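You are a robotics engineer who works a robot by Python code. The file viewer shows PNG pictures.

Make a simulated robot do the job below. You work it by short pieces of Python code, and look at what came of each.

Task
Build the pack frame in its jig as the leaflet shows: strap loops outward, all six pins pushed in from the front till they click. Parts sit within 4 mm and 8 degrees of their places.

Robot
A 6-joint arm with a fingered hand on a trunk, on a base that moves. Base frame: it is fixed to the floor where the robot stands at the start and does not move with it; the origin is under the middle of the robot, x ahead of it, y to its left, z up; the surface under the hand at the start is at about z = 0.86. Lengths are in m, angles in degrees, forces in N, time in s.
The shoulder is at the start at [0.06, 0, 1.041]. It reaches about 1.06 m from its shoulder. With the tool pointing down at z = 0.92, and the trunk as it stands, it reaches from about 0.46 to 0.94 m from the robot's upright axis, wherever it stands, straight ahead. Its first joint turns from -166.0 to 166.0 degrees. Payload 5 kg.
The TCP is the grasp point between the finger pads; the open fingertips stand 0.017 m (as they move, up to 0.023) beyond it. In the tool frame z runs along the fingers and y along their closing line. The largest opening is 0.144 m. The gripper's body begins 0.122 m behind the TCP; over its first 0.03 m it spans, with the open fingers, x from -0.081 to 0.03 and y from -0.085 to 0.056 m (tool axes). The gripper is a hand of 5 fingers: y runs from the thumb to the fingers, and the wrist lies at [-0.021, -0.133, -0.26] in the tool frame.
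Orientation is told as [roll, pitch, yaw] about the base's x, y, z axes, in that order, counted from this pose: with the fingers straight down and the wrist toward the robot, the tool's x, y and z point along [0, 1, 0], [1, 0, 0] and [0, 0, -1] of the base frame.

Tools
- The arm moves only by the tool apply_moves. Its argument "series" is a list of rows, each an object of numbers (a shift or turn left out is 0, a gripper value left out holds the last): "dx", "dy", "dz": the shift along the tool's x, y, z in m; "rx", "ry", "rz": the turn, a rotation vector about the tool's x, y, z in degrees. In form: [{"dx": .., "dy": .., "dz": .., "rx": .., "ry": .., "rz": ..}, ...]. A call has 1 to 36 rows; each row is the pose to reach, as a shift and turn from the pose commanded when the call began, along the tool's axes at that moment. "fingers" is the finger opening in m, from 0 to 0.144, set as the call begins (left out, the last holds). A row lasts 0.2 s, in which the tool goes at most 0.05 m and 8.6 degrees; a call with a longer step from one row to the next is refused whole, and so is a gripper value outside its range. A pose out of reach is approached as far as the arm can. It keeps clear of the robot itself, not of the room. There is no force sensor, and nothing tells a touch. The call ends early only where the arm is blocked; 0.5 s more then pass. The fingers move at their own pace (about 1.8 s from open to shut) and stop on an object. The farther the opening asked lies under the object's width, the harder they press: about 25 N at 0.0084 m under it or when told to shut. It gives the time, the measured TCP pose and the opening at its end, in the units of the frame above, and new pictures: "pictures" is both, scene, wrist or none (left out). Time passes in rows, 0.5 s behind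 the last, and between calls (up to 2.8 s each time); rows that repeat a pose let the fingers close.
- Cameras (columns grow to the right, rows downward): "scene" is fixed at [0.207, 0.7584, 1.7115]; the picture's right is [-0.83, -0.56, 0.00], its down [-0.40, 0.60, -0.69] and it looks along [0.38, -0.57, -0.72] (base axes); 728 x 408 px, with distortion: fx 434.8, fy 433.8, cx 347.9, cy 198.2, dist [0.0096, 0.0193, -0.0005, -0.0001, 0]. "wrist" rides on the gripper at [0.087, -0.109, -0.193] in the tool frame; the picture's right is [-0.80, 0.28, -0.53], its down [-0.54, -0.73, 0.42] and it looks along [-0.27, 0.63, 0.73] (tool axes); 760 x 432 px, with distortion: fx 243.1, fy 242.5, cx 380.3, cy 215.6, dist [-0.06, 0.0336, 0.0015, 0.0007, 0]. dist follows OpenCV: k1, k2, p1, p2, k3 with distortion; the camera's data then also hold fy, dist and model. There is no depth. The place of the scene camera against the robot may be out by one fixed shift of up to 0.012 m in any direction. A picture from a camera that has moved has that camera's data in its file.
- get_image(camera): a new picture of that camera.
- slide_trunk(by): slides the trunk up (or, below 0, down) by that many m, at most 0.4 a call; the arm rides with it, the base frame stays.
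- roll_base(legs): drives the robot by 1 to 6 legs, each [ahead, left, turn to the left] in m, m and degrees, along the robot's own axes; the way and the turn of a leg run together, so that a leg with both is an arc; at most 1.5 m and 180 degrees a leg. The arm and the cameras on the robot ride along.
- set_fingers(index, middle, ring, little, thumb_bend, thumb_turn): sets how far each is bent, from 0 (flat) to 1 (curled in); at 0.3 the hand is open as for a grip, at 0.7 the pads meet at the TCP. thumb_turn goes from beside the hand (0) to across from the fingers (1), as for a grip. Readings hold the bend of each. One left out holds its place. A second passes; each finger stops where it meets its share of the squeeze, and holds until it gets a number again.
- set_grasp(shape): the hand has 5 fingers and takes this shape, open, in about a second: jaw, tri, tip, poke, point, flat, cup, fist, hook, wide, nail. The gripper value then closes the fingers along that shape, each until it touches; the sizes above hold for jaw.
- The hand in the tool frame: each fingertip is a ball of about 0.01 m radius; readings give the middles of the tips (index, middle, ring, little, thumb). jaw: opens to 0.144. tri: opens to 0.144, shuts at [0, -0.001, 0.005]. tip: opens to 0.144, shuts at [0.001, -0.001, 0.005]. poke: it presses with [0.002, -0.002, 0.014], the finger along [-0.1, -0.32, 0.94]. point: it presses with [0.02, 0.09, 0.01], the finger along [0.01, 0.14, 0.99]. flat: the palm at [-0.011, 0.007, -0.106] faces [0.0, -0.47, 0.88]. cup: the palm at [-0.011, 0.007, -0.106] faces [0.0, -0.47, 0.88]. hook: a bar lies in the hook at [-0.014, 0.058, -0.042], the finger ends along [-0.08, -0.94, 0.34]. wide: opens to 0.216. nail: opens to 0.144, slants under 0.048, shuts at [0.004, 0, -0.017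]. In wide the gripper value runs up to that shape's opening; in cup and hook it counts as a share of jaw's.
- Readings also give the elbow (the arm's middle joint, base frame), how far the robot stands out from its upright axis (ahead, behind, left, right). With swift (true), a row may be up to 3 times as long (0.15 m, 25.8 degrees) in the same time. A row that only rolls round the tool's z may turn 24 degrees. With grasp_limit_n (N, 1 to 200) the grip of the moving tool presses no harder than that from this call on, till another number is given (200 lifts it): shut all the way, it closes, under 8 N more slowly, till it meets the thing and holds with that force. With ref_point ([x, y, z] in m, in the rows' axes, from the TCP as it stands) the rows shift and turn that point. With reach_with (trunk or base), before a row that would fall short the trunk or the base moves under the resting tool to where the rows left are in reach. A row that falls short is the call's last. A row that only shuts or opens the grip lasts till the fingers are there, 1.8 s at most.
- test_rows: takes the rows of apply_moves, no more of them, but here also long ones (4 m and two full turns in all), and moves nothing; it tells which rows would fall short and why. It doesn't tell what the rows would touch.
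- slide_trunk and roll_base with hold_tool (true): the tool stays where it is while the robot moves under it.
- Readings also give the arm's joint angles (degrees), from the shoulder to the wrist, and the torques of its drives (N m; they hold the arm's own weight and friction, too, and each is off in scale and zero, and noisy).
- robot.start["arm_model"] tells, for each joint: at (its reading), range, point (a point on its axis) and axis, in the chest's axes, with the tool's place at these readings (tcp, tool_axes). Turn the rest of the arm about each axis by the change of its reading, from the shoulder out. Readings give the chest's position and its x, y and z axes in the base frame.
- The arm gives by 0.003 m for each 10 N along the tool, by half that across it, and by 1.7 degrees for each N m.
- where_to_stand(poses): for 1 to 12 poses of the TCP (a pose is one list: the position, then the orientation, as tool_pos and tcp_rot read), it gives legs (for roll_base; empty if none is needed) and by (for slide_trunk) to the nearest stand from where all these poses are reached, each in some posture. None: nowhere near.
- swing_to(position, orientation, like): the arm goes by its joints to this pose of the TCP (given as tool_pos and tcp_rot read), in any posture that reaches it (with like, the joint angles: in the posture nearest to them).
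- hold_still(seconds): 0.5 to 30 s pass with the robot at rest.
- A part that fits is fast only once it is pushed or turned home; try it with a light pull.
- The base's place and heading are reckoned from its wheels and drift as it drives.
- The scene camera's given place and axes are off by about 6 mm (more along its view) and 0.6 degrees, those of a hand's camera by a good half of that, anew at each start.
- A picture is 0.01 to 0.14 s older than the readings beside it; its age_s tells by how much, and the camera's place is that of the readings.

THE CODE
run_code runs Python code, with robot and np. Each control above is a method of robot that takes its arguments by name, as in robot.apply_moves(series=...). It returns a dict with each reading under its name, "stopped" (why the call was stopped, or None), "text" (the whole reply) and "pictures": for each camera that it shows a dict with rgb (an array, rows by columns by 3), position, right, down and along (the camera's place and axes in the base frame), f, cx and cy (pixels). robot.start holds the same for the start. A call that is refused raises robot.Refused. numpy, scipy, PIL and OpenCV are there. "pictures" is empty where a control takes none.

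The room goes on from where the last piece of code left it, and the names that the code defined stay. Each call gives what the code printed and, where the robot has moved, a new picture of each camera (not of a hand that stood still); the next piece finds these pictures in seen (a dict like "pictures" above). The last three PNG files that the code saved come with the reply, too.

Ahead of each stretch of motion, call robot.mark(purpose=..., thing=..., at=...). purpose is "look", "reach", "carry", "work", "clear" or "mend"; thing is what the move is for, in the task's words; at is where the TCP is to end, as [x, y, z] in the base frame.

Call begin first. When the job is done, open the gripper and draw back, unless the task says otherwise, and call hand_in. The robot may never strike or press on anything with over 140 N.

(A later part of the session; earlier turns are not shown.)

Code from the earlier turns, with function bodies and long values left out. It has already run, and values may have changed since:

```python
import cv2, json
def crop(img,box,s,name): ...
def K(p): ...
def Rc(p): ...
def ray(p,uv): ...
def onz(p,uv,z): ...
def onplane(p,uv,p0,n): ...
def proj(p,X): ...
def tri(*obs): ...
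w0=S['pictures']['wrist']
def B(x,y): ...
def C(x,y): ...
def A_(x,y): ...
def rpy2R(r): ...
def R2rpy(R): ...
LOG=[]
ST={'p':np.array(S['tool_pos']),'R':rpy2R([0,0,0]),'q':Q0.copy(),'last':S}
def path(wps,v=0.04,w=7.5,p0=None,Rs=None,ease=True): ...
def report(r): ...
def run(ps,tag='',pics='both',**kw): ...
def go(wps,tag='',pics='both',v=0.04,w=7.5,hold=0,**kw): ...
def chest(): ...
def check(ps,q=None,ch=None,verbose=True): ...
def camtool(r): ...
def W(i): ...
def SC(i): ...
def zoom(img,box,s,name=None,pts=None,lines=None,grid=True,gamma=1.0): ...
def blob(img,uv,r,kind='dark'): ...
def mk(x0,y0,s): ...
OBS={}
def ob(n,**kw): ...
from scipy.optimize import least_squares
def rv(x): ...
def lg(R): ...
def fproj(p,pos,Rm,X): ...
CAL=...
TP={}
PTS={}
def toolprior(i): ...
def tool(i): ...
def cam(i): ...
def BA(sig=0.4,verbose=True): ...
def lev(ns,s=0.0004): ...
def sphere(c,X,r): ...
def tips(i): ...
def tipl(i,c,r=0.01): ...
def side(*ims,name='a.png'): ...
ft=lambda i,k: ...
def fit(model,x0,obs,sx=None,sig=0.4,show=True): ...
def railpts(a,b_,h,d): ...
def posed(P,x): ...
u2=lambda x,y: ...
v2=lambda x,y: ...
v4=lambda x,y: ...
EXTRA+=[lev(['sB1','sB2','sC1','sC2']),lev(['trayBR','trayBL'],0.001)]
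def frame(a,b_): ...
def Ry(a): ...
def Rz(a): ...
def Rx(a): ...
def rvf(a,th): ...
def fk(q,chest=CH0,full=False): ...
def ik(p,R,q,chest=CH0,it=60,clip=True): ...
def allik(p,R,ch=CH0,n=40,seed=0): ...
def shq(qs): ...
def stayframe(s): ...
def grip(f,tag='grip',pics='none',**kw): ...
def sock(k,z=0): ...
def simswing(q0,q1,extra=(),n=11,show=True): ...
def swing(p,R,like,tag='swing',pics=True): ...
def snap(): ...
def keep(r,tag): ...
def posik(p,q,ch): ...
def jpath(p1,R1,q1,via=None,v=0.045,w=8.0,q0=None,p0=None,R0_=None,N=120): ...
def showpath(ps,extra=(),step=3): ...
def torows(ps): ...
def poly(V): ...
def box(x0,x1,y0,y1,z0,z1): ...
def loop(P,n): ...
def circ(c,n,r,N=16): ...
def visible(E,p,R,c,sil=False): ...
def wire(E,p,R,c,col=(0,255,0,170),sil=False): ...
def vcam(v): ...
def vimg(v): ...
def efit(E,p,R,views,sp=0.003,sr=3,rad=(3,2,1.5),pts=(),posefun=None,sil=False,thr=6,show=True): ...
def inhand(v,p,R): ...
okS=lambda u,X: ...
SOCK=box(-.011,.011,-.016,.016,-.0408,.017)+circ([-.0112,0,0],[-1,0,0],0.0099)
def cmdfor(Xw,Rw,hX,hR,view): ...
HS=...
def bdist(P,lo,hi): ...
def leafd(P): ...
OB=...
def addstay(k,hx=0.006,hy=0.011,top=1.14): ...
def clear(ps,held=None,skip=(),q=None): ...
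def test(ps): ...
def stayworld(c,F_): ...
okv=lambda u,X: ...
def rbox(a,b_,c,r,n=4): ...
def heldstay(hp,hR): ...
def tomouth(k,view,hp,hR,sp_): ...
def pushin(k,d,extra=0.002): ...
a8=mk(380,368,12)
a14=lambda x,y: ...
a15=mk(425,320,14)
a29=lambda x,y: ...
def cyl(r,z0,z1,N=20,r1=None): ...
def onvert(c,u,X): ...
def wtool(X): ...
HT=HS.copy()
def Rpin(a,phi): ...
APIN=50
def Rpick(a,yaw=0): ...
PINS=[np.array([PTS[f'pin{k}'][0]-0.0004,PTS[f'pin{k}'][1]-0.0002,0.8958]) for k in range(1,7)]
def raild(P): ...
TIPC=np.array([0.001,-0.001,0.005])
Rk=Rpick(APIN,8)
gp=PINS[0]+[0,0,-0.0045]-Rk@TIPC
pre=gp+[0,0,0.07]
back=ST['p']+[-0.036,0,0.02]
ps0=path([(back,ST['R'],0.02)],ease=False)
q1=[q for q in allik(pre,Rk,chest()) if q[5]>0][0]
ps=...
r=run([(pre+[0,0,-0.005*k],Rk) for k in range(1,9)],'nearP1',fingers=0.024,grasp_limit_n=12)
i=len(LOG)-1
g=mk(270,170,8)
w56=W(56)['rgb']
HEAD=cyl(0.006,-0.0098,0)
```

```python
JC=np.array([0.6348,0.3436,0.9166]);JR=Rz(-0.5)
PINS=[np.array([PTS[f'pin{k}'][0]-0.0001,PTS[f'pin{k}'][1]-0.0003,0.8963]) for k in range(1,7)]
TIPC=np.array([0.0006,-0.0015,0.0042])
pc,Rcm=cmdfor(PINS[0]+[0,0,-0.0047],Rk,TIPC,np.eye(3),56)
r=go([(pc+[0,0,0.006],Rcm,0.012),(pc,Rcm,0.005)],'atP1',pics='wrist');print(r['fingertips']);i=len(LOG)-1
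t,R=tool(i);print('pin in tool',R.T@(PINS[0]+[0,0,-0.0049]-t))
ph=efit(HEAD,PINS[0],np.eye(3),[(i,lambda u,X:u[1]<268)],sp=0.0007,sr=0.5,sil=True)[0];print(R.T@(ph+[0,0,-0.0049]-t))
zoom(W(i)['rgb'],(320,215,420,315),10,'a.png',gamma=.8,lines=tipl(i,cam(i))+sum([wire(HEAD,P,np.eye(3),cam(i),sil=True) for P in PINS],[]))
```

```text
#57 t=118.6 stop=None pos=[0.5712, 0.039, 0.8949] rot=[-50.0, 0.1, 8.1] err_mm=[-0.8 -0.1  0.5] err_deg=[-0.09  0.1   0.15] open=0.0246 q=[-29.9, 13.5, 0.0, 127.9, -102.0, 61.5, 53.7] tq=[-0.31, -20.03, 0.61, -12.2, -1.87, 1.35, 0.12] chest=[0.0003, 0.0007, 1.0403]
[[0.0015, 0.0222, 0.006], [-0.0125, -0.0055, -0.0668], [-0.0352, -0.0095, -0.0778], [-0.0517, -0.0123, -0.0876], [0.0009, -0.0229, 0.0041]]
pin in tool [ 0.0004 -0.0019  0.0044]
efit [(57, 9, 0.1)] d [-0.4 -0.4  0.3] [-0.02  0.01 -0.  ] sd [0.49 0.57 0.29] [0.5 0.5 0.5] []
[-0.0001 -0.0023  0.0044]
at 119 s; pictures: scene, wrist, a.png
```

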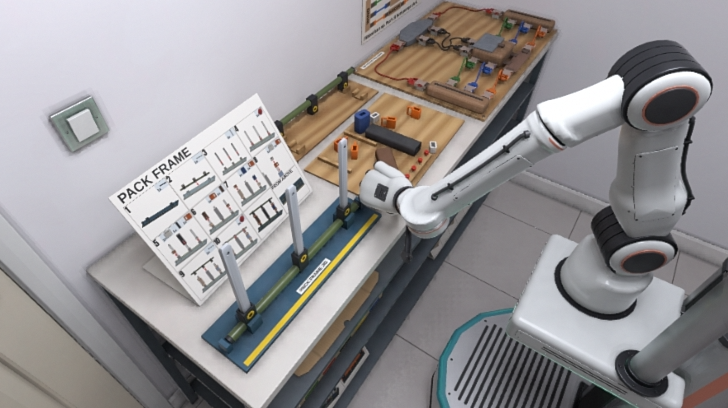

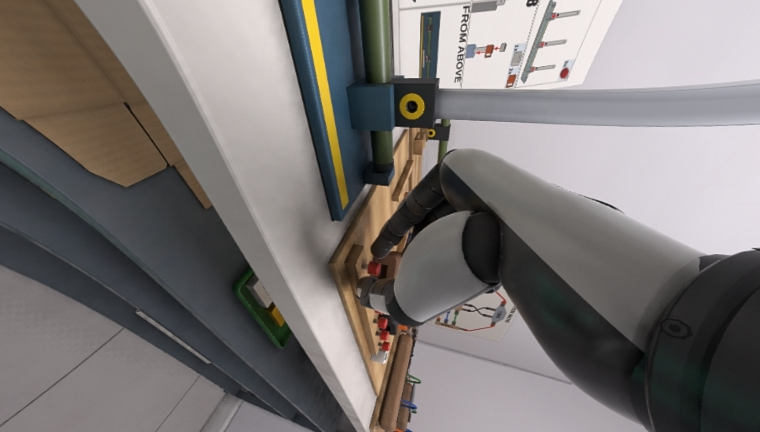

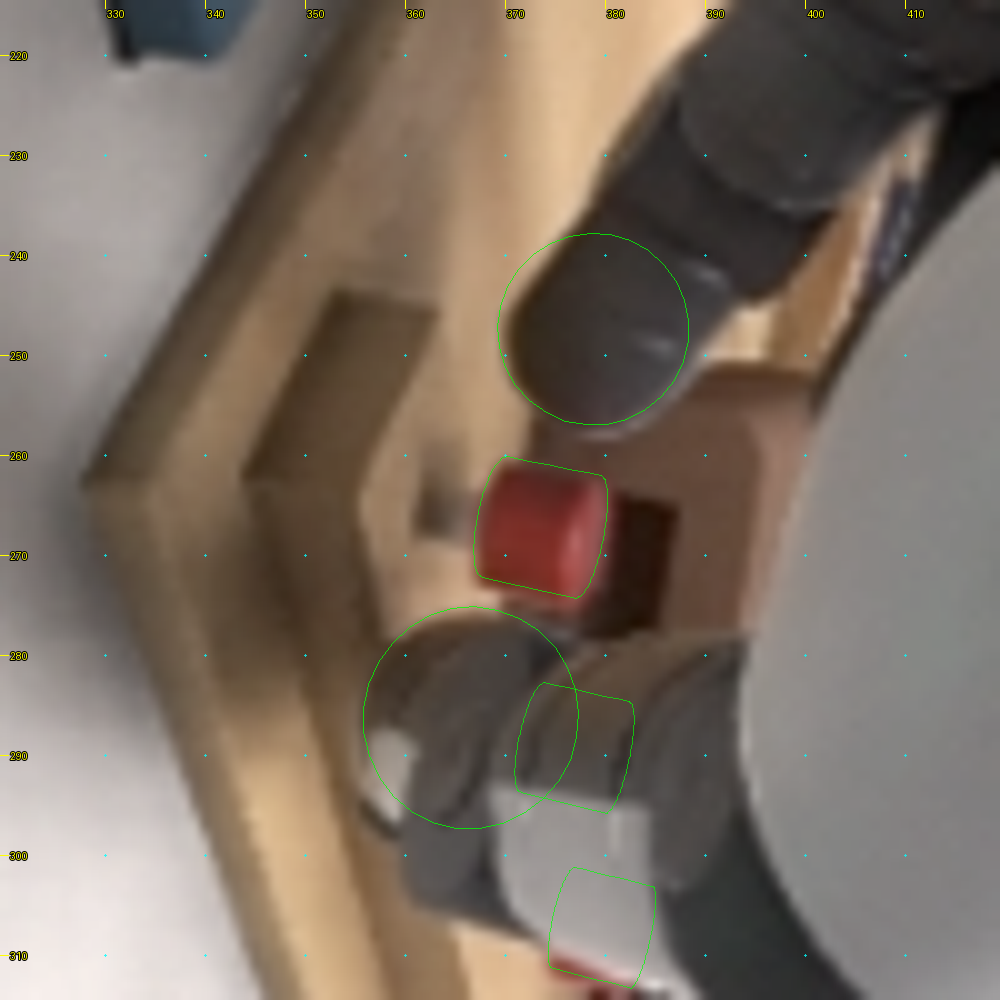

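```python
r=run([(ST['p'],ST['R'])]*4,'gripP1',pics='wrist',fingers=0.0,grasp_limit_n=12);print(r['fingertips']);i0=len(LOG)-1
robot.mark(purpose='carry',thing='first pin',at=(sock('L')+[-0.03,0,0]).tolist())
r=go([(ST['p']+[0,0,0.016],None,0.006),(ST['p']+[0,0,0.04],None,0.015)],'liftP1',pics='both');print(r['fingertips']);i=len(LOG)-1
side(zoom(W(i0)['rgb'],(335,230,405,300),11,gamma=.8,lines=tipl(i0,cam(i0))),zoom(W(i)['rgb'],(335,230,405,300),11,gamma=.8))
```

```text
#58 t=120.7 stop=None pos=[0.5711, 0.0389, 0.895] rot=[-50.0, 0.0, 8.1] err_mm=[-0.9 -0.2  0.6] err_deg=[-0.08  0.    0.15] open=0.0119 q=[-29.9, 13.5, 0.0, 127.9, -102.0, 61.4, 53.7] tq=[-0.19, -19.8, 0.45, -12.56, -1.77, 1.23, 0.09] chest=[0.0003, 0.0006, 1.0404]
[[0.0004, 0.0141, 0.0055], [-0.0122, -0.0042, -0.0822], [-0.0363, -0.0073, -0.0909], [-0.0522, -0.0079, -0.0985], [-0.0007, -0.0149, 0.0029]]
#59 t=122.3 stop=None pos=[0.5703, 0.0393, 0.9361] rot=[-49.9, 0.1, 8.2] err_mm=[-1.7  0.2  1.7] err_deg=[0.01 0.12 0.25] open=0.0119 q=[-29.9, 8.4, 0.0, 127.0, -97.7, 62.2, 46.0] tq=[-0.41, -18.7, 1.05, -13.89, -1.95, 1.02, -0.01] chest=[0.0002, 0.0006, 1.0403]
[[0.0004, 0.0141, 0.0055], [-0.0126, -0.0041, -0.0825], [-0.0351, -0.0068, -0.0935], [-0.0522, -0.0078, -0.1003], [-0.0007, -0.0149, 0.0029]]
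at 122 s; pictures: scene, wrist, a.png
```

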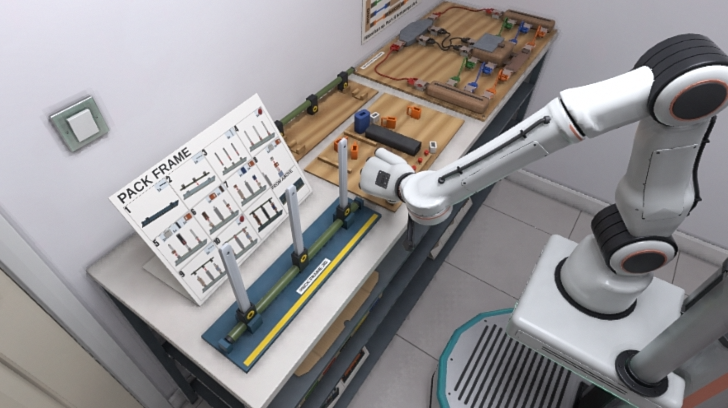

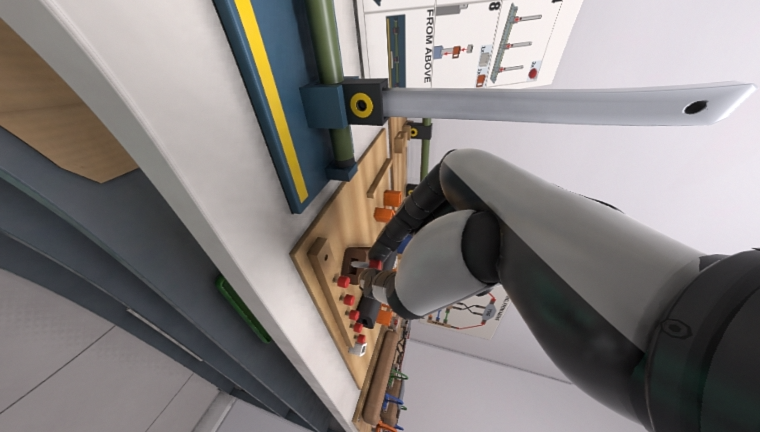

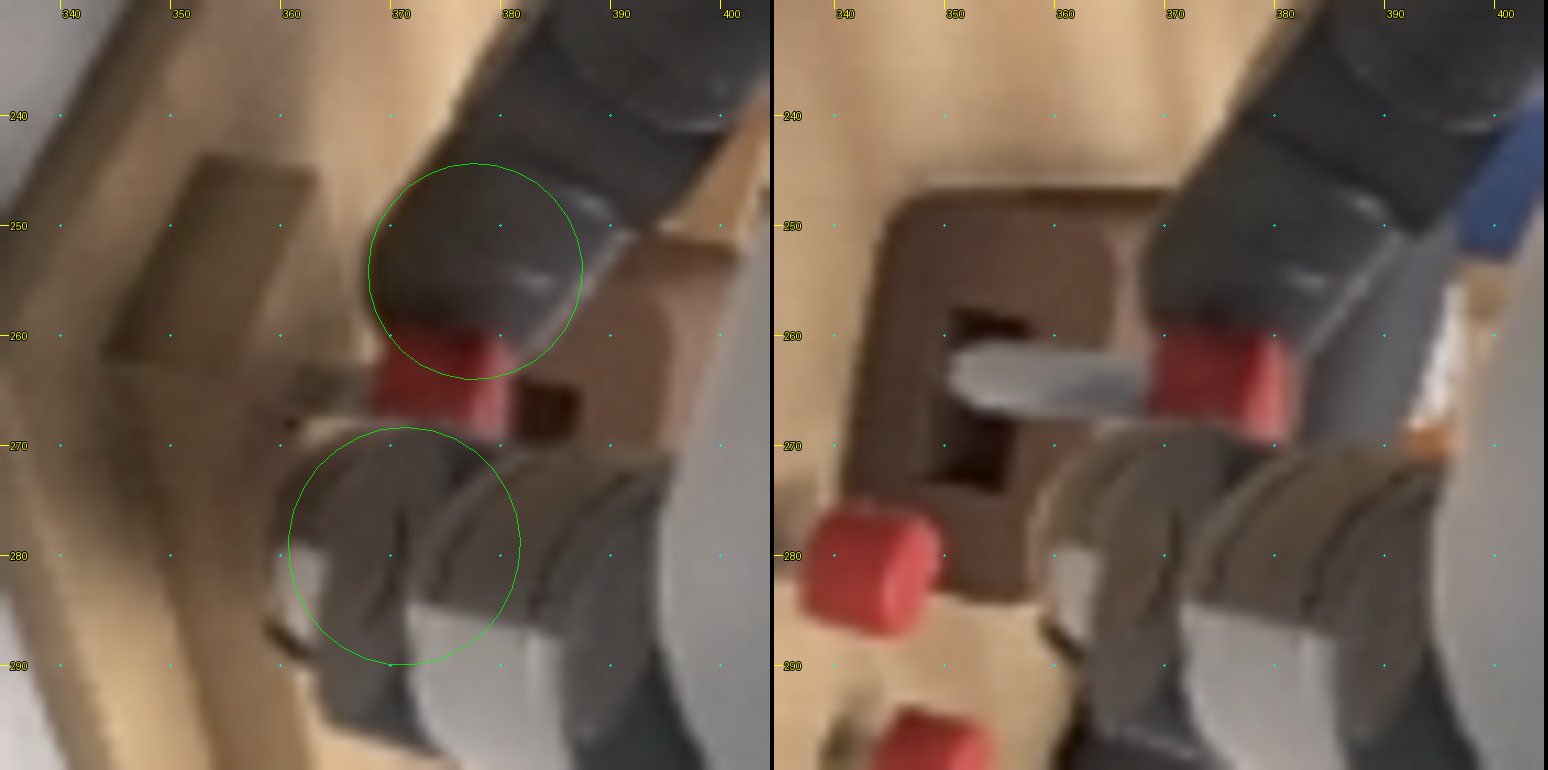

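```python
def pinmodel(L): return cyl(0.006,-0.0098,0)+[e for e in poly([[rr*np.cos(t),rr*np.sin(t),z] for z,rr in((-0.0098,0.003),(-L+0.003,0.003),(-L,0.0016)) for t in np.arange(16)*np.pi/8]) if min(e[0][2],e[1][2])<-0.01]
t,R=tool(58);pp0,pR0=R.T@(PINS[0]-t)+[0,0.0015,0],R.T
print(pp0,wtool([pp0+pR0@[0,0,-z] for z in(0,0.005,0.0098,0.03)]))
PIN=pinmodel(0.030)
okp=lambda u,X:not(u[1]>267.3 and u[0]>360) and not(-0.0105<X[2]<-0.009)
pp,pR=efit(PIN,pp0,pR0,[(59,okp)],posefun=inhand,sp=0.0008,sr=3,sil=True,rad=(2,1.5,1.2),thr=4)
print(pp,pR@[0,0,-1],pR0@[0,0,-1],'tip',pp+pR@[0,0,-0.03])
side(zoom(W(59)['rgb'],(340,245,395,285),14,gamma=.8,lines=wire(PIN,*inhand(59,pp0,pR0),cam(59),sil=True)),zoom(W(59)['rgb'],(340,245,395,285),14,gamma=.8,lines=wire(PIN,*inhand(59,pp,pR),cam(59),sil=True)))
HS=HT
Rins=Rpin(APIN,15);tipH=pp+pR@[0,0,-0.03]
def hole(k,dz=0): return sock(k,dz)+JR@[-0.011,0,0]
pre=hole('L')+[-0.02,0,0]-Rins@tipH
q1=[q for q in allik(pre,Rins,chest()) if q[5]>0][0];print(q1)
ps,qq=jpath(pre,Rins,q1,via=[[0.53,0.06,1.02],[0.5,0.5,1.0]],w=8.0)
clear(ps,[[*tipH,0.004]]);test(ps);showpath(ps,step=2)
```

```text
[-0.0033 -0.0003  0.0012] [[378.7759 266.7185]
 [373.9517 265.7189]
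 [369.371  264.7678]
 [350.6325 260.8567]]
efit [(59, 11, 0.21)] d [-0.   0.1 -0.1] [ 2.3  -2.16 -2.66] sd [0.66 0.54 0.75] [2.55 2.58 2.31] []
[-0.0033 -0.0002  0.0011] [ 0.7401 -0.0596  0.6699] [0.7662 0.0017 0.6426] tip [ 0.0189 -0.002   0.0212]
[-60.5692  47.1365   0.      65.0481 -70.6867  96.214  152.3579]
rows 19 ikerr 0.0 qend [-61.  47.   0.  65. -71.  96. 152.] maxstep 7.0 clear(d,row,sphere) {'table': (0.034, 18, 0), 'rail': (0.011, 18, 24), 'tray': (0.008, 0, 24), 'stayL': (0.021, 18, 24), 'stayR': (0.031, 0, 11)}
every row is in reach
0 [0.569 0.041 0.94 ] z [ 0.1  -0.73 -0.67] held  hand minz 0.930 maxx 0.611
2 [0.557 0.064 0.961] z [ 0.11 -0.62 -0.78] held  hand minz 0.949 maxx 0.598
4 [0.546 0.111 0.977] z [ 0.16 -0.47 -0.87] held  hand minz 0.964 maxx 0.583
6 [0.536 0.181 0.988] z [ 0.23 -0.3  -0.93] held  hand minz 0.974 maxx 0.565
8 [0.53  0.265 0.99 ] z [ 0.29 -0.12 -0.95] held  hand minz 0.975 maxx 0.551
10 [0.53  0.349 0.984] z [ 0.35  0.02 -0.94] held  hand minz 0.970 maxx 0.541
12 [0.535 0.42  0.972] z [ 0.42  0.13 -0.9 ] held  hand minz 0.959 maxx 0.542
14 [0.546 0.471 0.956] z [ 0.5   0.2  -0.84] held  hand minz 0.943 maxx 0.554
16 [0.562 0.502 0.936] z [ 0.59  0.21 -0.78] held  hand minz 0.925 maxx 0.571
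18 [0.577 0.511 0.92 ] z [ 0.64  0.19 -0.74] held  hand minz 0.909 maxx 0.587
at 122 s; pictures: scene, wrist, a.png
```

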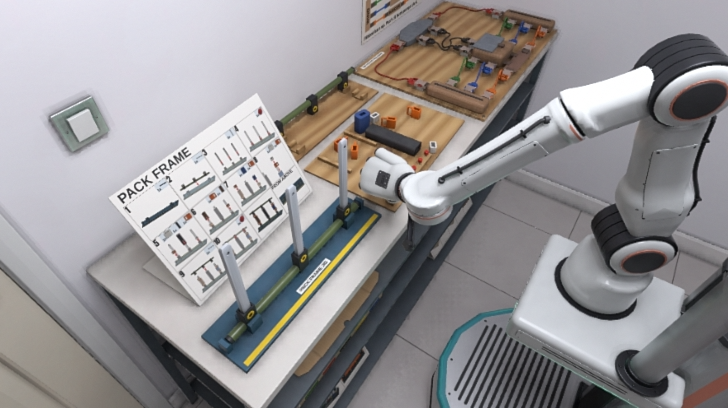

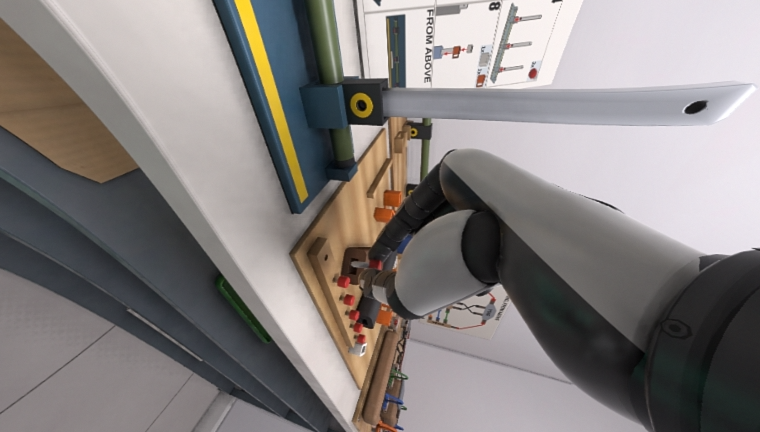

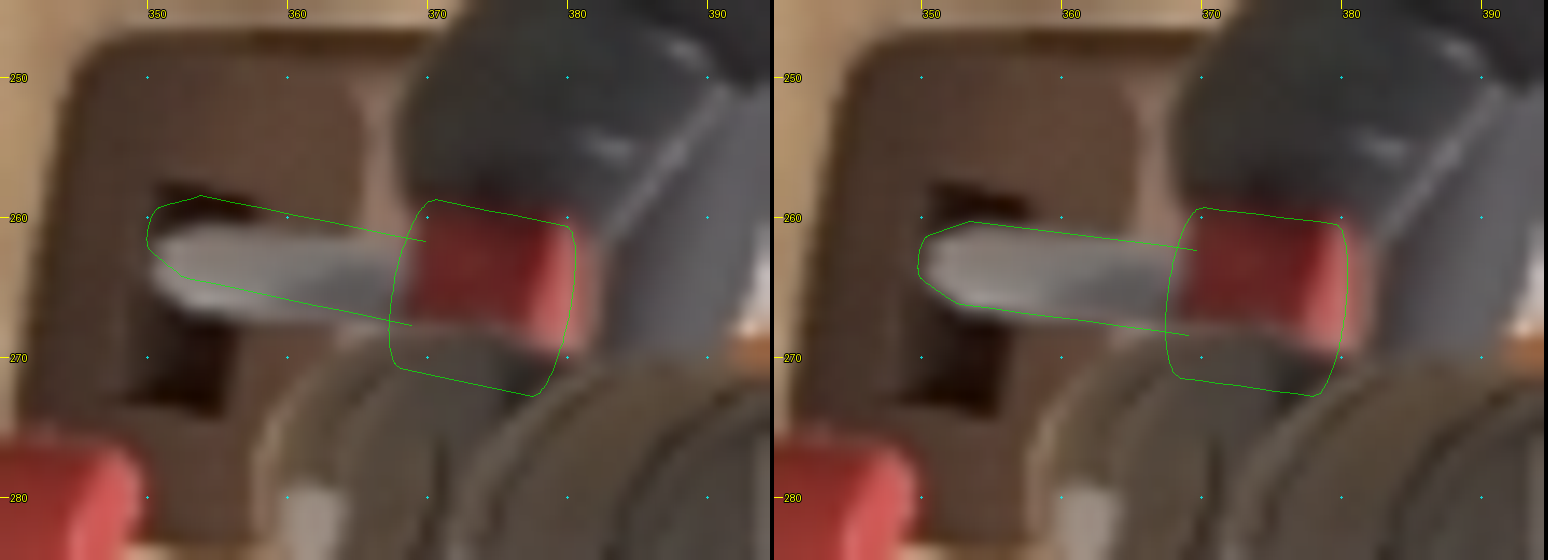

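```python
def fromdir(d):
    z=-np.array(d,float)/np.linalg.norm(d);y=np.array([0,1.,0]);y-=z*(y@z);y/=np.linalg.norm(y);return np.c_[np.cross(y,z),y,z]
def fitpin(i,c0,d0,tip,top,shaft,sd=2.0,L0=0.030,sL=0.0005):
    """tip: px of the point; top: px of the head's end face centre; shaft: px on the shaft's centre line"""
    def mod(x):
        d=rv(np.radians(x[3:6]))@d0;d/=np.linalg.norm(d);return c0+x[:3],d,L0+x[6]
    def res(x):
        c,d,L=mod(x);a=wtool(c-0.005*d)[0];b_=wtool(c+(L-0.005)*d)[0];t=(b_-a)/np.linalg.norm(b_-a);n=np.array([-t[1],t[0]])
        return np.r_[(b_-tip)/0.35,(a-top)/0.5,[(np.array(s)-a)@n/0.3 for s in shaft],x[:3]/[0.001,0.0005,0.001],x[3:6]/sd,x[6]/sL]
    s=least_squares(res,np.zeros(7),x_scale=[1e-3]*3+[1]*3+[1e-3]);c,d,L=mod(s.x)
    print('centre',c,'dir',d,'L',round(L,4),'tip',c+(L-0.005)*d,'res',s.fun.round(1))
    return c,d,L
D0=np.array([0.763,-0.087,0.64])
pc_,pd_,PL=fitpin(59,np.array([0.0,0.0,0.0043]),D0,(350.7,263.7),(379.4,265.0),[(356,263.9),(366,264.6)],sL=0.0015)
pp,pR=pc_-0.005*pd_,fromdir(pd_);PIN=pinmodel(PL)
zoom(W(59)['rgb'],(340,245,395,285),14,'a.png',gamma=.8,lines=wire(PIN,*inhand(59,pp,pR),cam(59),sil=True))
def align(Rn,d,target):
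    a=Rn@d;v=np.cross(a,target);return rv(v/np.linalg.norm(v)*np.arcsin(min(1,np.linalg.norm(v))))@Rn
EX=JR@[1,0,0]
Rins=align(Rpin(APIN,15),pd_,EX);tipH=pc_+(PL-0.005)*pd_
pre=hole('L')-0.018*EX-Rins@tipH
q1=[q for q in allik(pre,Rins,chest()) if q[5]>0][0];print(q1)
ps,qq=jpath(pre,Rins,q1,via=[[0.53,0.06,1.02],[0.5,0.5,1.0]],w=8.0)
clear(ps,[[*tipH,0.004]]);test(ps);clear([(pre+0.031*EX,Rins)],q=q1)
```

```text
centre [0.0004 0.0002 0.004 ] dir [ 0.7417 -0.1301  0.658 ] L 0.0296 tip [ 0.0187 -0.003   0.0201] res [-0.  -0.5  0.   1.1  0.   0.   0.4  0.5 -0.3  0.7 -0.8 -1.  -0.3]
[-60.442   53.7297   0.      53.4608 -73.2432 107.6859 149.0678]
rows 19 ikerr 0.0 qend [-60.  54.   0.  53. -73. 108. 149.] maxstep 7.0 clear(d,row,sphere) {'table': (0.034, 18, 0), 'rail': (0.01, 18, 24), 'tray': (0.009, 0, 24), 'stayL': (0.019, 18, 24), 'stayR': (0.031, 0, 11)}
every row is in reach
rows 1 ikerr 0.0 qend [-58.  58.   0.  46. -75. 109. 145.] maxstep 0 clear(d,row,sphere) {'table': (0.034, 0, 0), 'rail': (-0.003, 0, 0), 'stayL': (0.004, 0, 2)}
at 122 s; pictures: scene, wrist, a.png
```

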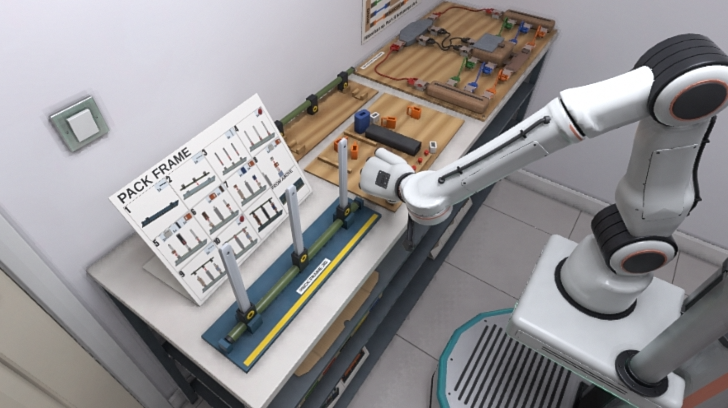

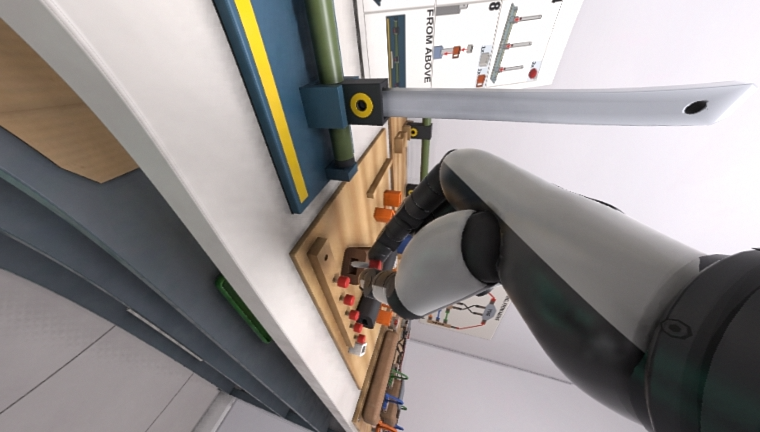

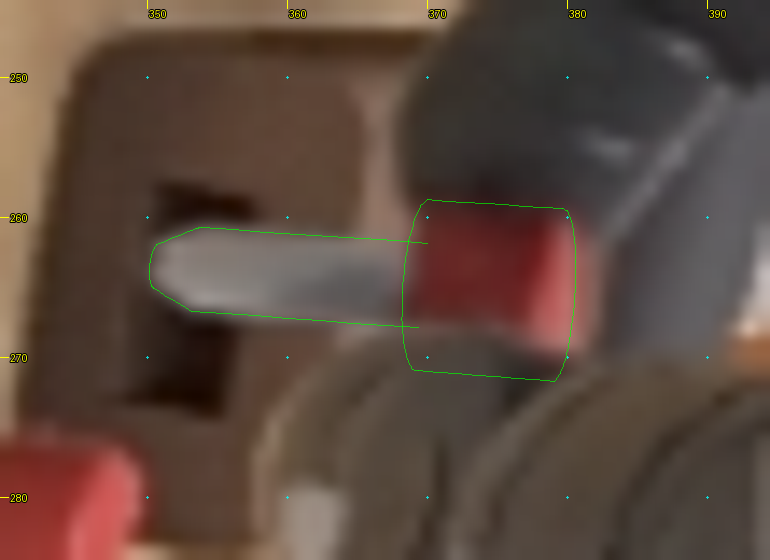

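```python
r=run(ps,'prePinL');i=len(LOG)-1
def pinview(i,k,dz=0,c0=None):
    t,R=tool(i);s0_=sock(k,dz) if c0 is None else c0
    zoom(W(i)['rgb'],(300,215,410,305),12,'a.png',gamma=.6,lines=wire(PIN,t+R@pp,R@pR,cam(i),sil=True)+wire(SOCK,s0_,JR,cam(i)))
pinview(i,'L')
```

```text
#60 t=126.7 stop=None pos=[0.5786, 0.5129, 0.9192] rot=[39.6, 14.9, -98.5] err_mm=[-1.2 -1.1 -0.2] err_deg=[-0.08 -0.02 -0.27] open=0.0119 q=[-60.5, 53.2, 0.0, 54.2, -73.3, 107.7, 149.6] tq=[0.08, -35.38, 0.83, -14.34, -2.16, -0.41, -0.28] chest=[0.0009, 0.0018, 1.0406]
at 127 s; pictures: scene, wrist, a.png
```

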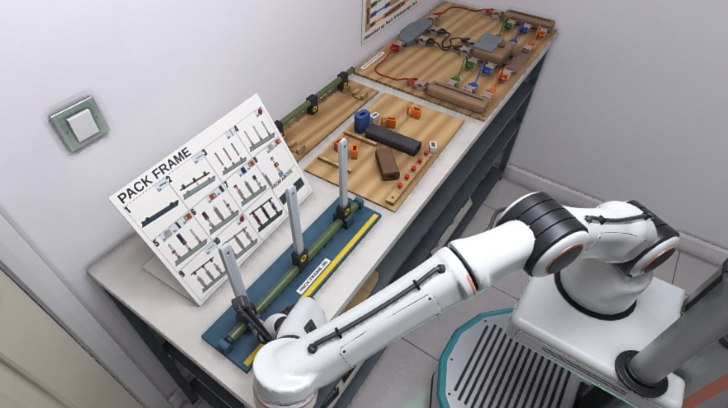

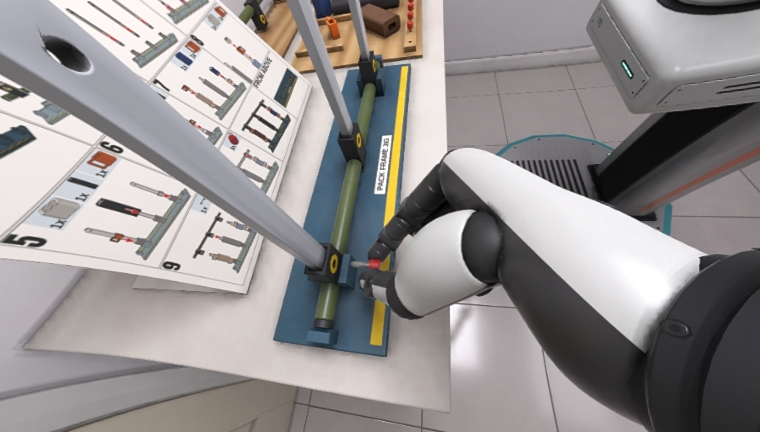

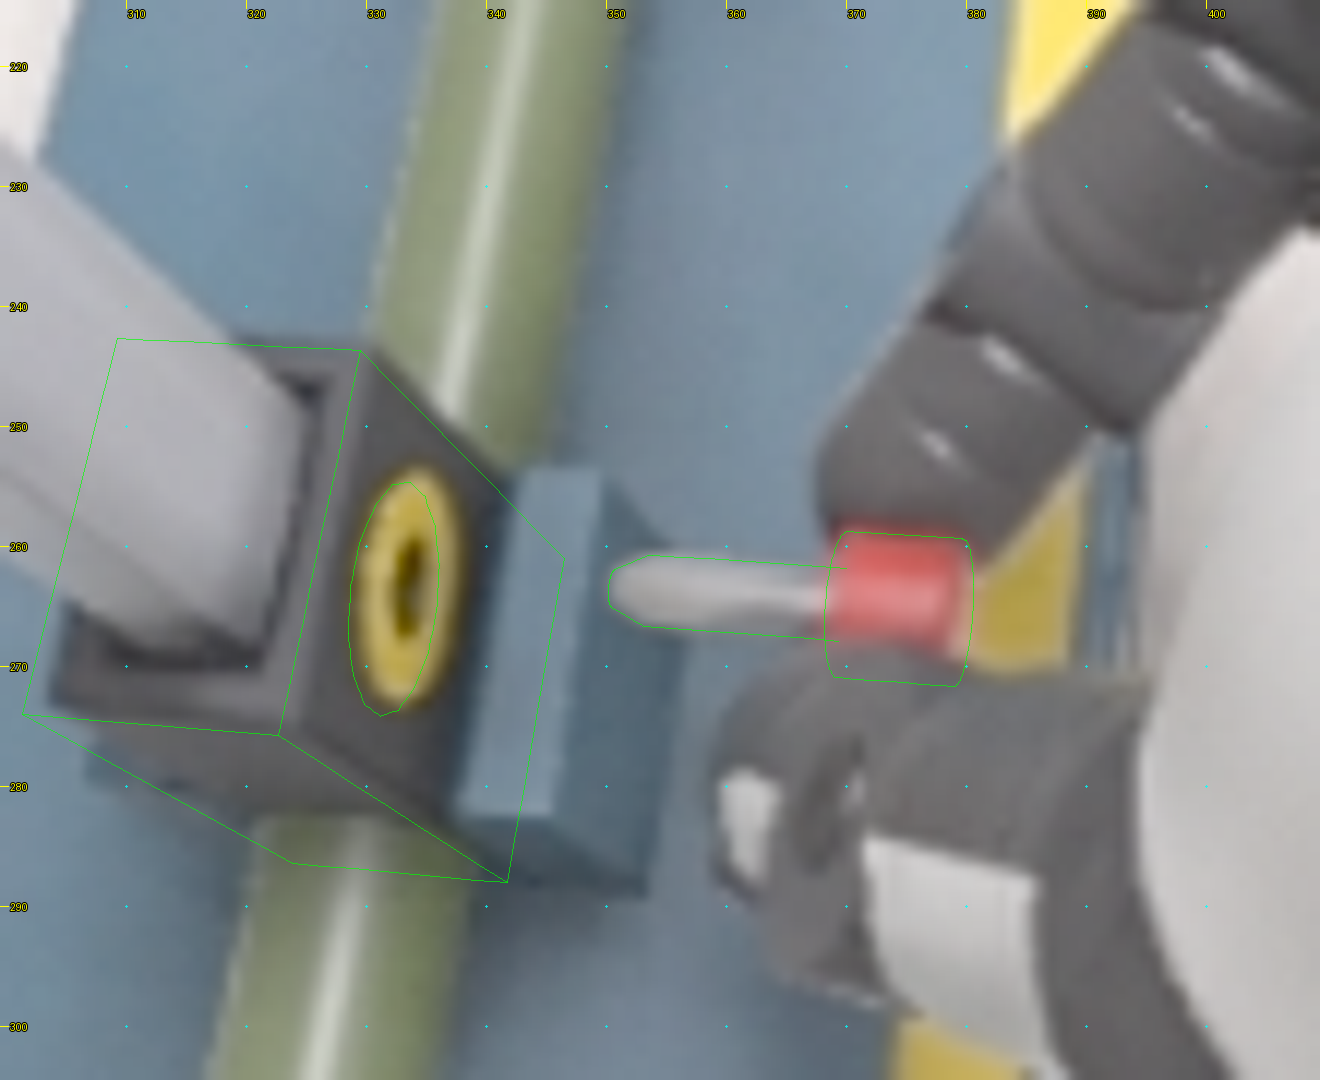

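```python
zj=np.mean([PTS[n][2] for n in('yRB','yRF','yLB','yLF','labLB','labLF','labRB','labRF')]);print(zj)
J0=np.array([0.6,0.343,zj])
def flat(ns): return loop([np.r_[PTS[n][:2],zj]-J0 for n in ns],[0,0,1])
JIG=flat(['yRB','yRF','yLF','yLB'])+flat(['labLB','labLF','labRF','labRB'])
for n in('yRB','yRF','yLB','yLF','labLB','labLF','labRB','labRF'): print(n,JR.T@(PTS[n]-JC))
# regular rectangles in the jig's own axes
def rect(x0,x1,y0,y1): return loop([JC+JR@[x,y,0]+[0,0,zj-JC[2]]-J0 for x,y in((x0,y0),(x1,y0),(x1,y1),(x0,y1))],[0,0,1])
L_={n:JR.T@(PTS[n]-JC) for n in PTS}
m=lambda a,b_,k:(L_[a][k]+L_[b_][k])/2
JIG=rect(m('yRF','yLF',0),m('yRB','yLB',0),m('yRF','yRB',1),m('yLF','yLB',1))+rect(m('labRF','labLF',0),m('labRB','labLB',0),m('labRF','labRB',1),m('labLF','labLB',1))
HANDPOLY=np.array([[440,145],[470,143],[600,195],[760,245],[760,432],[620,432],[500,300],[420,355],[380,350],[348,330],[350,280],[362,232],[392,185]],np.int32)
def nohand(u,X=None): return cv2.pointPolygonTest(HANDPOLY,(float(u[0]),float(u[1])),False)<0
def locate(i,extra=(),show=True):
    """correct the tool pose of view i by the fixed jig marks"""
    TP.pop(i,None);t,R=toolprior(i);X=t
    E=[(a+J0-X,b_+J0-X,n) for a,b_,n in JIG]+[(a-X,b_-X,n) for a,b_,n in extra]
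    p,Rr=efit(E,X,np.eye(3),[(i,nohand)],sp=0.0009,sr=0.15,rad=(3,2,1.5),show=show)
    TP[i]=(X+Rr.T@(t-p),Rr.T@R);return TP[i]
locate(60)
s2,sR2=efit(SOCK,sock('L'),JR,[(60,lambda u,X:X[2]>-0.011 and not(X[0]>0 and X[1]<0.012))],sp=[0.0007,0.0005,0.0004],sr=0.2);print(s2)
t,R=tool(60);print('tip-hole mm',JR.T@(t+R@tipH-(s2+JR@[-0.011,0,0]))*1e3,'dir',JR.T@R@pd_,t-ST['p'])
pinview(60,'L',c0=s2)
zoom(W(60)['rgb'],(260,40,460,370),4,'b.png',lines=wire(JIG,J0,np.eye(3),cam(60))+sum([wire(SOCK,sock(k),JR,cam(60)) for k in 'LMR'],[]))
```

```text
0.8693854519534651
yRB [-0.0484 -0.2403 -0.0474]
yRF [-0.0605 -0.2403 -0.0474]
yLB [-0.0486  0.24   -0.0465]
yLF [-0.0604  0.2399 -0.0468]
labLB [-0.0299  0.0555 -0.0471]
labLF [-0.0447  0.0554 -0.0471]
labRB [-0.0295 -0.0552 -0.0476]
labRF [-0.0446 -0.0559 -0.0479]
efit [(60, 154, 0.2)] d [-0.9 -0.5  0.4] [-0.06  0.01  0.08] sd [0.31 0.6  0.71] [0.11 0.15 0.06] []
efit [(60, 46, 0.2)] d [-0.4 -0.2 -0. ] [-0.   -0.01  0.02] sd [0.21 0.2  0.38] [0.2  0.19 0.19] []
[0.6358 0.5134 0.9166]
tip-hole mm [-18.066   -1.4244  -0.2913] dir [ 1.     -0.0062  0.0013] [-0.0005 -0.0015 -0.0003]
at 127 s; pictures: a.png, b.png
```

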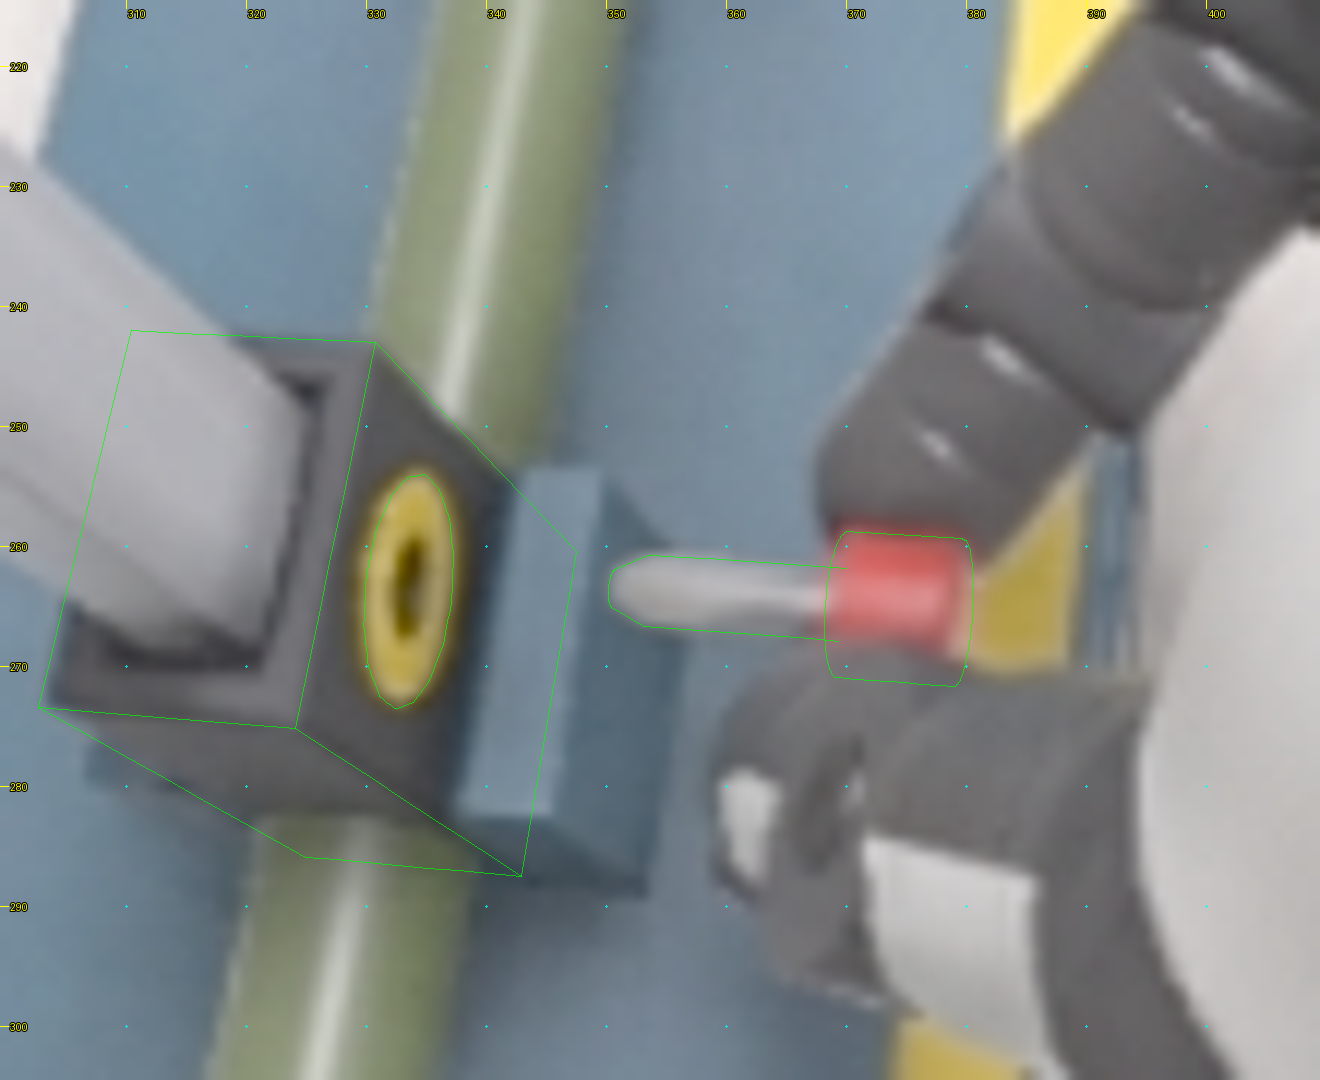

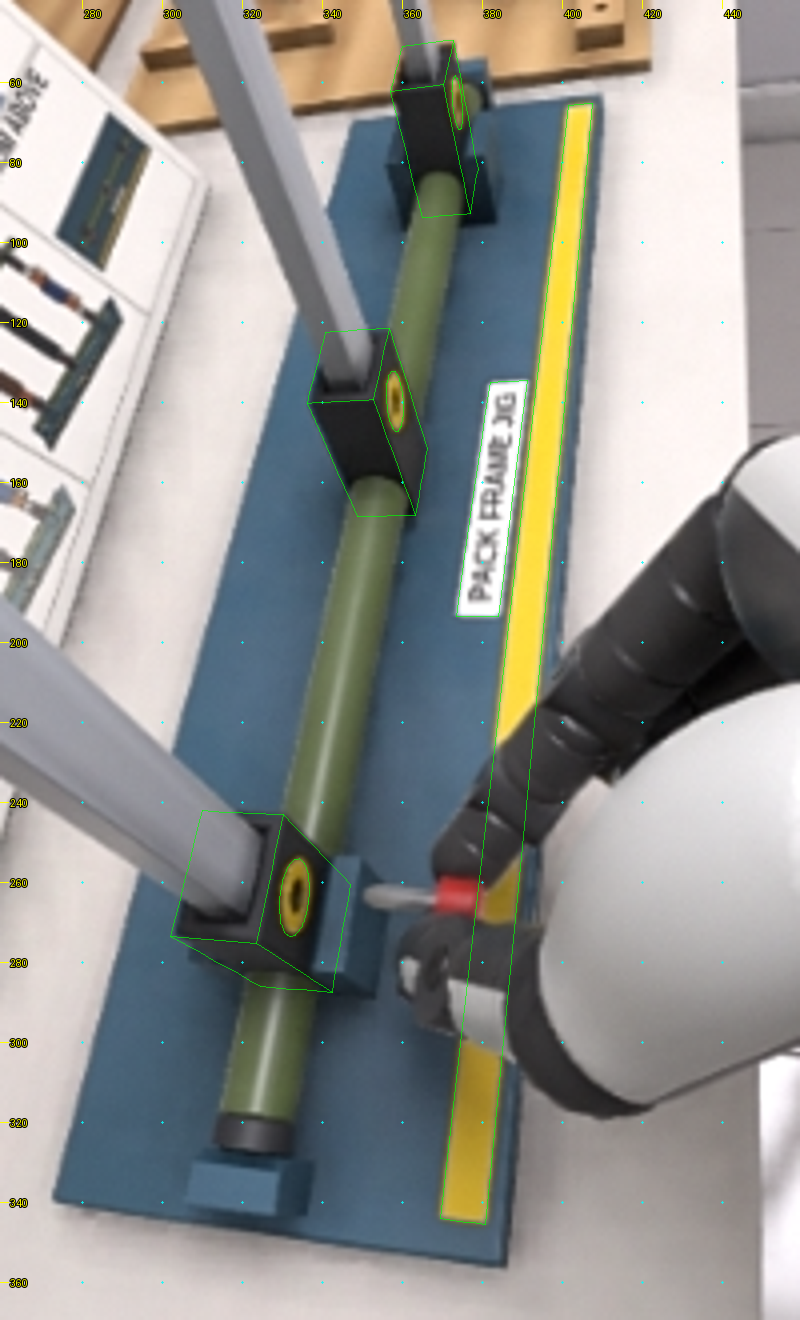

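```python
def pinerr(i,k,dz=0,s0_=None,quiet=False):
    locate(i,show=False);s0_=sock(k,dz) if s0_ is None else s0_
    s2,_=efit(SOCK,s0_,JR,[(i,lambda u,X:X[2]>-0.011 and not(X[0]>0 and X[1]<0.012) and not(abs(u[1]-264)<4.5 and u[0]>348) and nohand(u))],sp=[0.0007,0.0005,0.0004],sr=0.2,show=False)
    t,R=tool(i);e=JR.T@(t+R@tipH-(s2+JR@[-0.011,0,0]));print('socket',s2,'tip-hole mm',(e*1e3).round(1),'dir',JR.T@R@pd_);pinview(i,k,c0=s2);return e
robot.mark(purpose='work',thing='first pin',at=(ST['p']+0.03*EX).tolist())
r=go([(ST['p']+JR@[0.0155,0.0014,0.0003],None,0.008)],'mouthPL',pics='wrist');e=pinerr(len(LOG)-1,'L')
```

```text
#61 t=128.1 stop=None pos=[0.5938, 0.5147, 0.9214] rot=[39.6, 14.9, -98.4] err_mm=[-1.5 -0.6  1.7] err_deg=[-0.08 -0.02 -0.17] open=0.0119 q=[-59.5, 55.2, 0.0, 50.5, -74.0, 108.6, 147.1] tq=[-0.19, -34.86, 0.32, -14.75, -2.31, -0.31, -0.35] chest=[0.0009, 0.0018, 1.0406]
socket [0.6361 0.5135 0.9166] tip-hole mm [-3.5  0.4  2. ] dir [ 1.     -0.0036  0.0007]
at 128 s; pictures: scene, wrist, a.png
```

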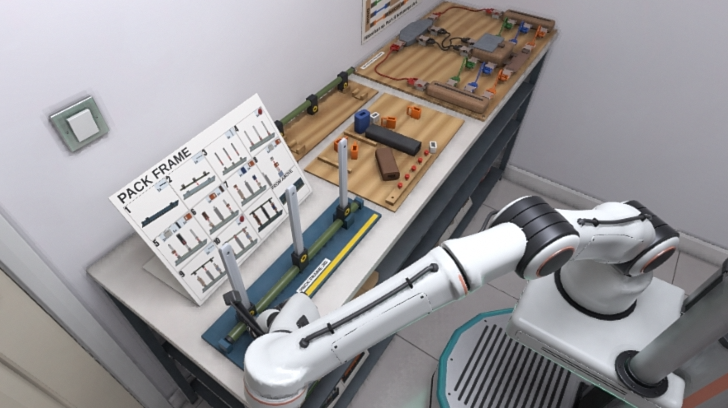

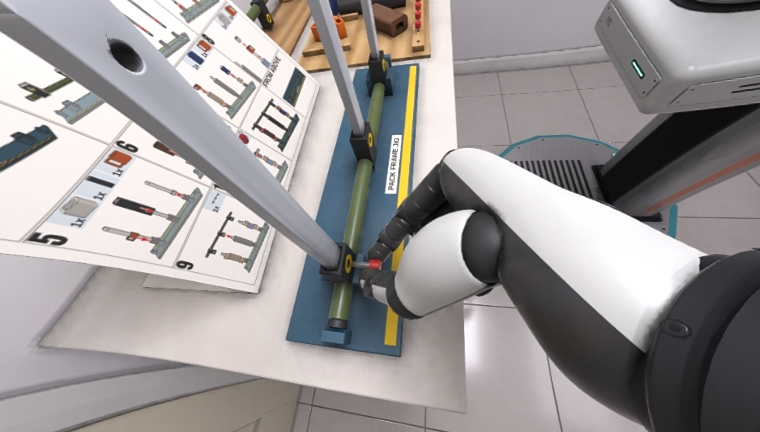

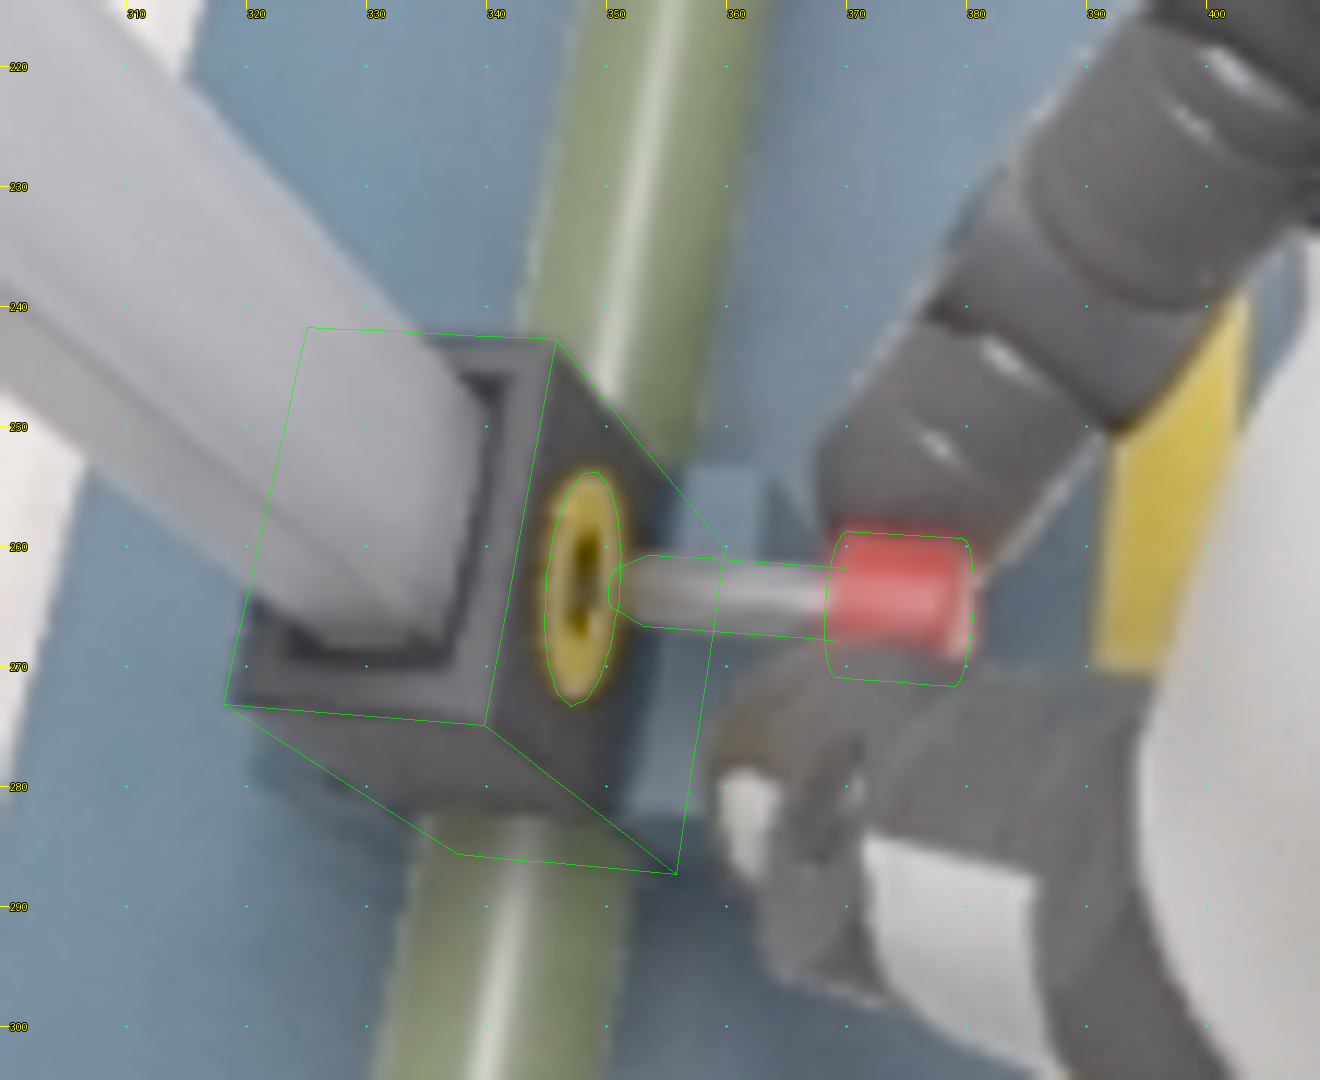

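```python
LEAF0=np.array([0.762,0.125,0.861]);LE=np.array([0.157,0,0.263])/np.hypot(.157,.263);LN=np.array([-LE[2],0,LE[0]])
def scenept(c,u):
    X=onplane(c,u,LEAF0,LN);d=ray(c,u)
    if (X-c['position'])@d>0 and 0.135<X[1]<0.54 and 0.01<(X-LEAF0)@LE<0.29: return X
    if d[2]>-0.05: return None
    X=onz(c,u,0.868)
    if 0.56<X[0]<0.61 and 0.1<X[1]<0.59: return X
    if X[0]<0.46:
        X=onz(c,u,0.0)
        if np.hypot(X[0],X[1])>0.75 and X[1]>-1.3 and X[0]<0.5: return X
    return None
def relmove(i,j,show=True):
    a=cv2.cvtColor(W(i)['rgb'],cv2.COLOR_RGB2GRAY);b_=cv2.cvtColor(W(j)['rgb'],cv2.COLOR_RGB2GRAY);ci,cj=cam(i),cam(j)
    U=[];X=[]
    for u in cv2.goodFeaturesToTrack(a,600,0.005,6).reshape(-1,2):
        if cv2.pointPolygonTest(HANDPOLY,(float(u[0]),float(u[1])),True)>-10: continue
        x=scenept(ci,u)
        if x is not None:U.append(u);X.append(x)
    U=np.float32(U);X=np.array(X);V0=np.float32(proj(cj,X))
    V,st,_=cv2.calcOpticalFlowPyrLK(a,b_,U.reshape(-1,1,2),V0.reshape(-1,1,2).copy(),winSize=(11,11),maxLevel=1,flags=cv2.OPTFLOW_USE_INITIAL_FLOW);V=V.reshape(-1,2);ok=(st.ravel()==1)&(np.linalg.norm(V-V0,axis=1)<5);X,V=X[ok],V[ok]
    t,R=tool(j)
    def res(x):
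        Rn=rv(x[3:])@R;return np.r_[((fproj(w0,t+x[:3]+Rn@CAL['mt'],Rn@CAL['mR'],X)-V)/0.2).ravel(),x[:3]/0.003,x[3:]/0.01]
    s=least_squares(res,np.zeros(6),loss='cauchy',x_scale=1e-3);sd=np.sqrt(np.diag(np.linalg.inv(s.jac.T@s.jac)))
    if show:print('n',len(X),'median px',(np.median(np.abs(s.fun))*0.2).round(2),'corr mm',(s.x[:3]*1e3).round(2),'sd',(sd[:3]*1e3).round(2),'deg',np.degrees(s.x[3:]).round(2))
    return t+s.x[:3],rv(s.x[3:])@R
t2,R2=relmove(60,61);print('step seen',(t2-tool(60)[0])*1e3,'step commanded',(LOG[61]['cmd'][0]-LOG[60]['cmd'][0])*1e3,'FK',(fk(LOG[61]['r']['joint angles'])[0]-fk(LOG[60]['r']['joint angles'])[0])*1e3)
print(JR.T@(t2+R2@tipH-(s2+JR@[-0.011,0,0]))*1e3)
```

```text
n 228 median px 0.06 corr mm [ 0.11 -0.05 -0.34] sd [0.08 0.06 0.09] deg [0.01 0.03 0.  ]
step seen [14.9003  1.6985  2.0235] step commanded [15.5116  1.2647  0.3   ] FK [15.0792  1.5816  0.9927]
[-3.1844  0.476   1.6982]
at 128 s; pictures: none, as the robot has not moved
```

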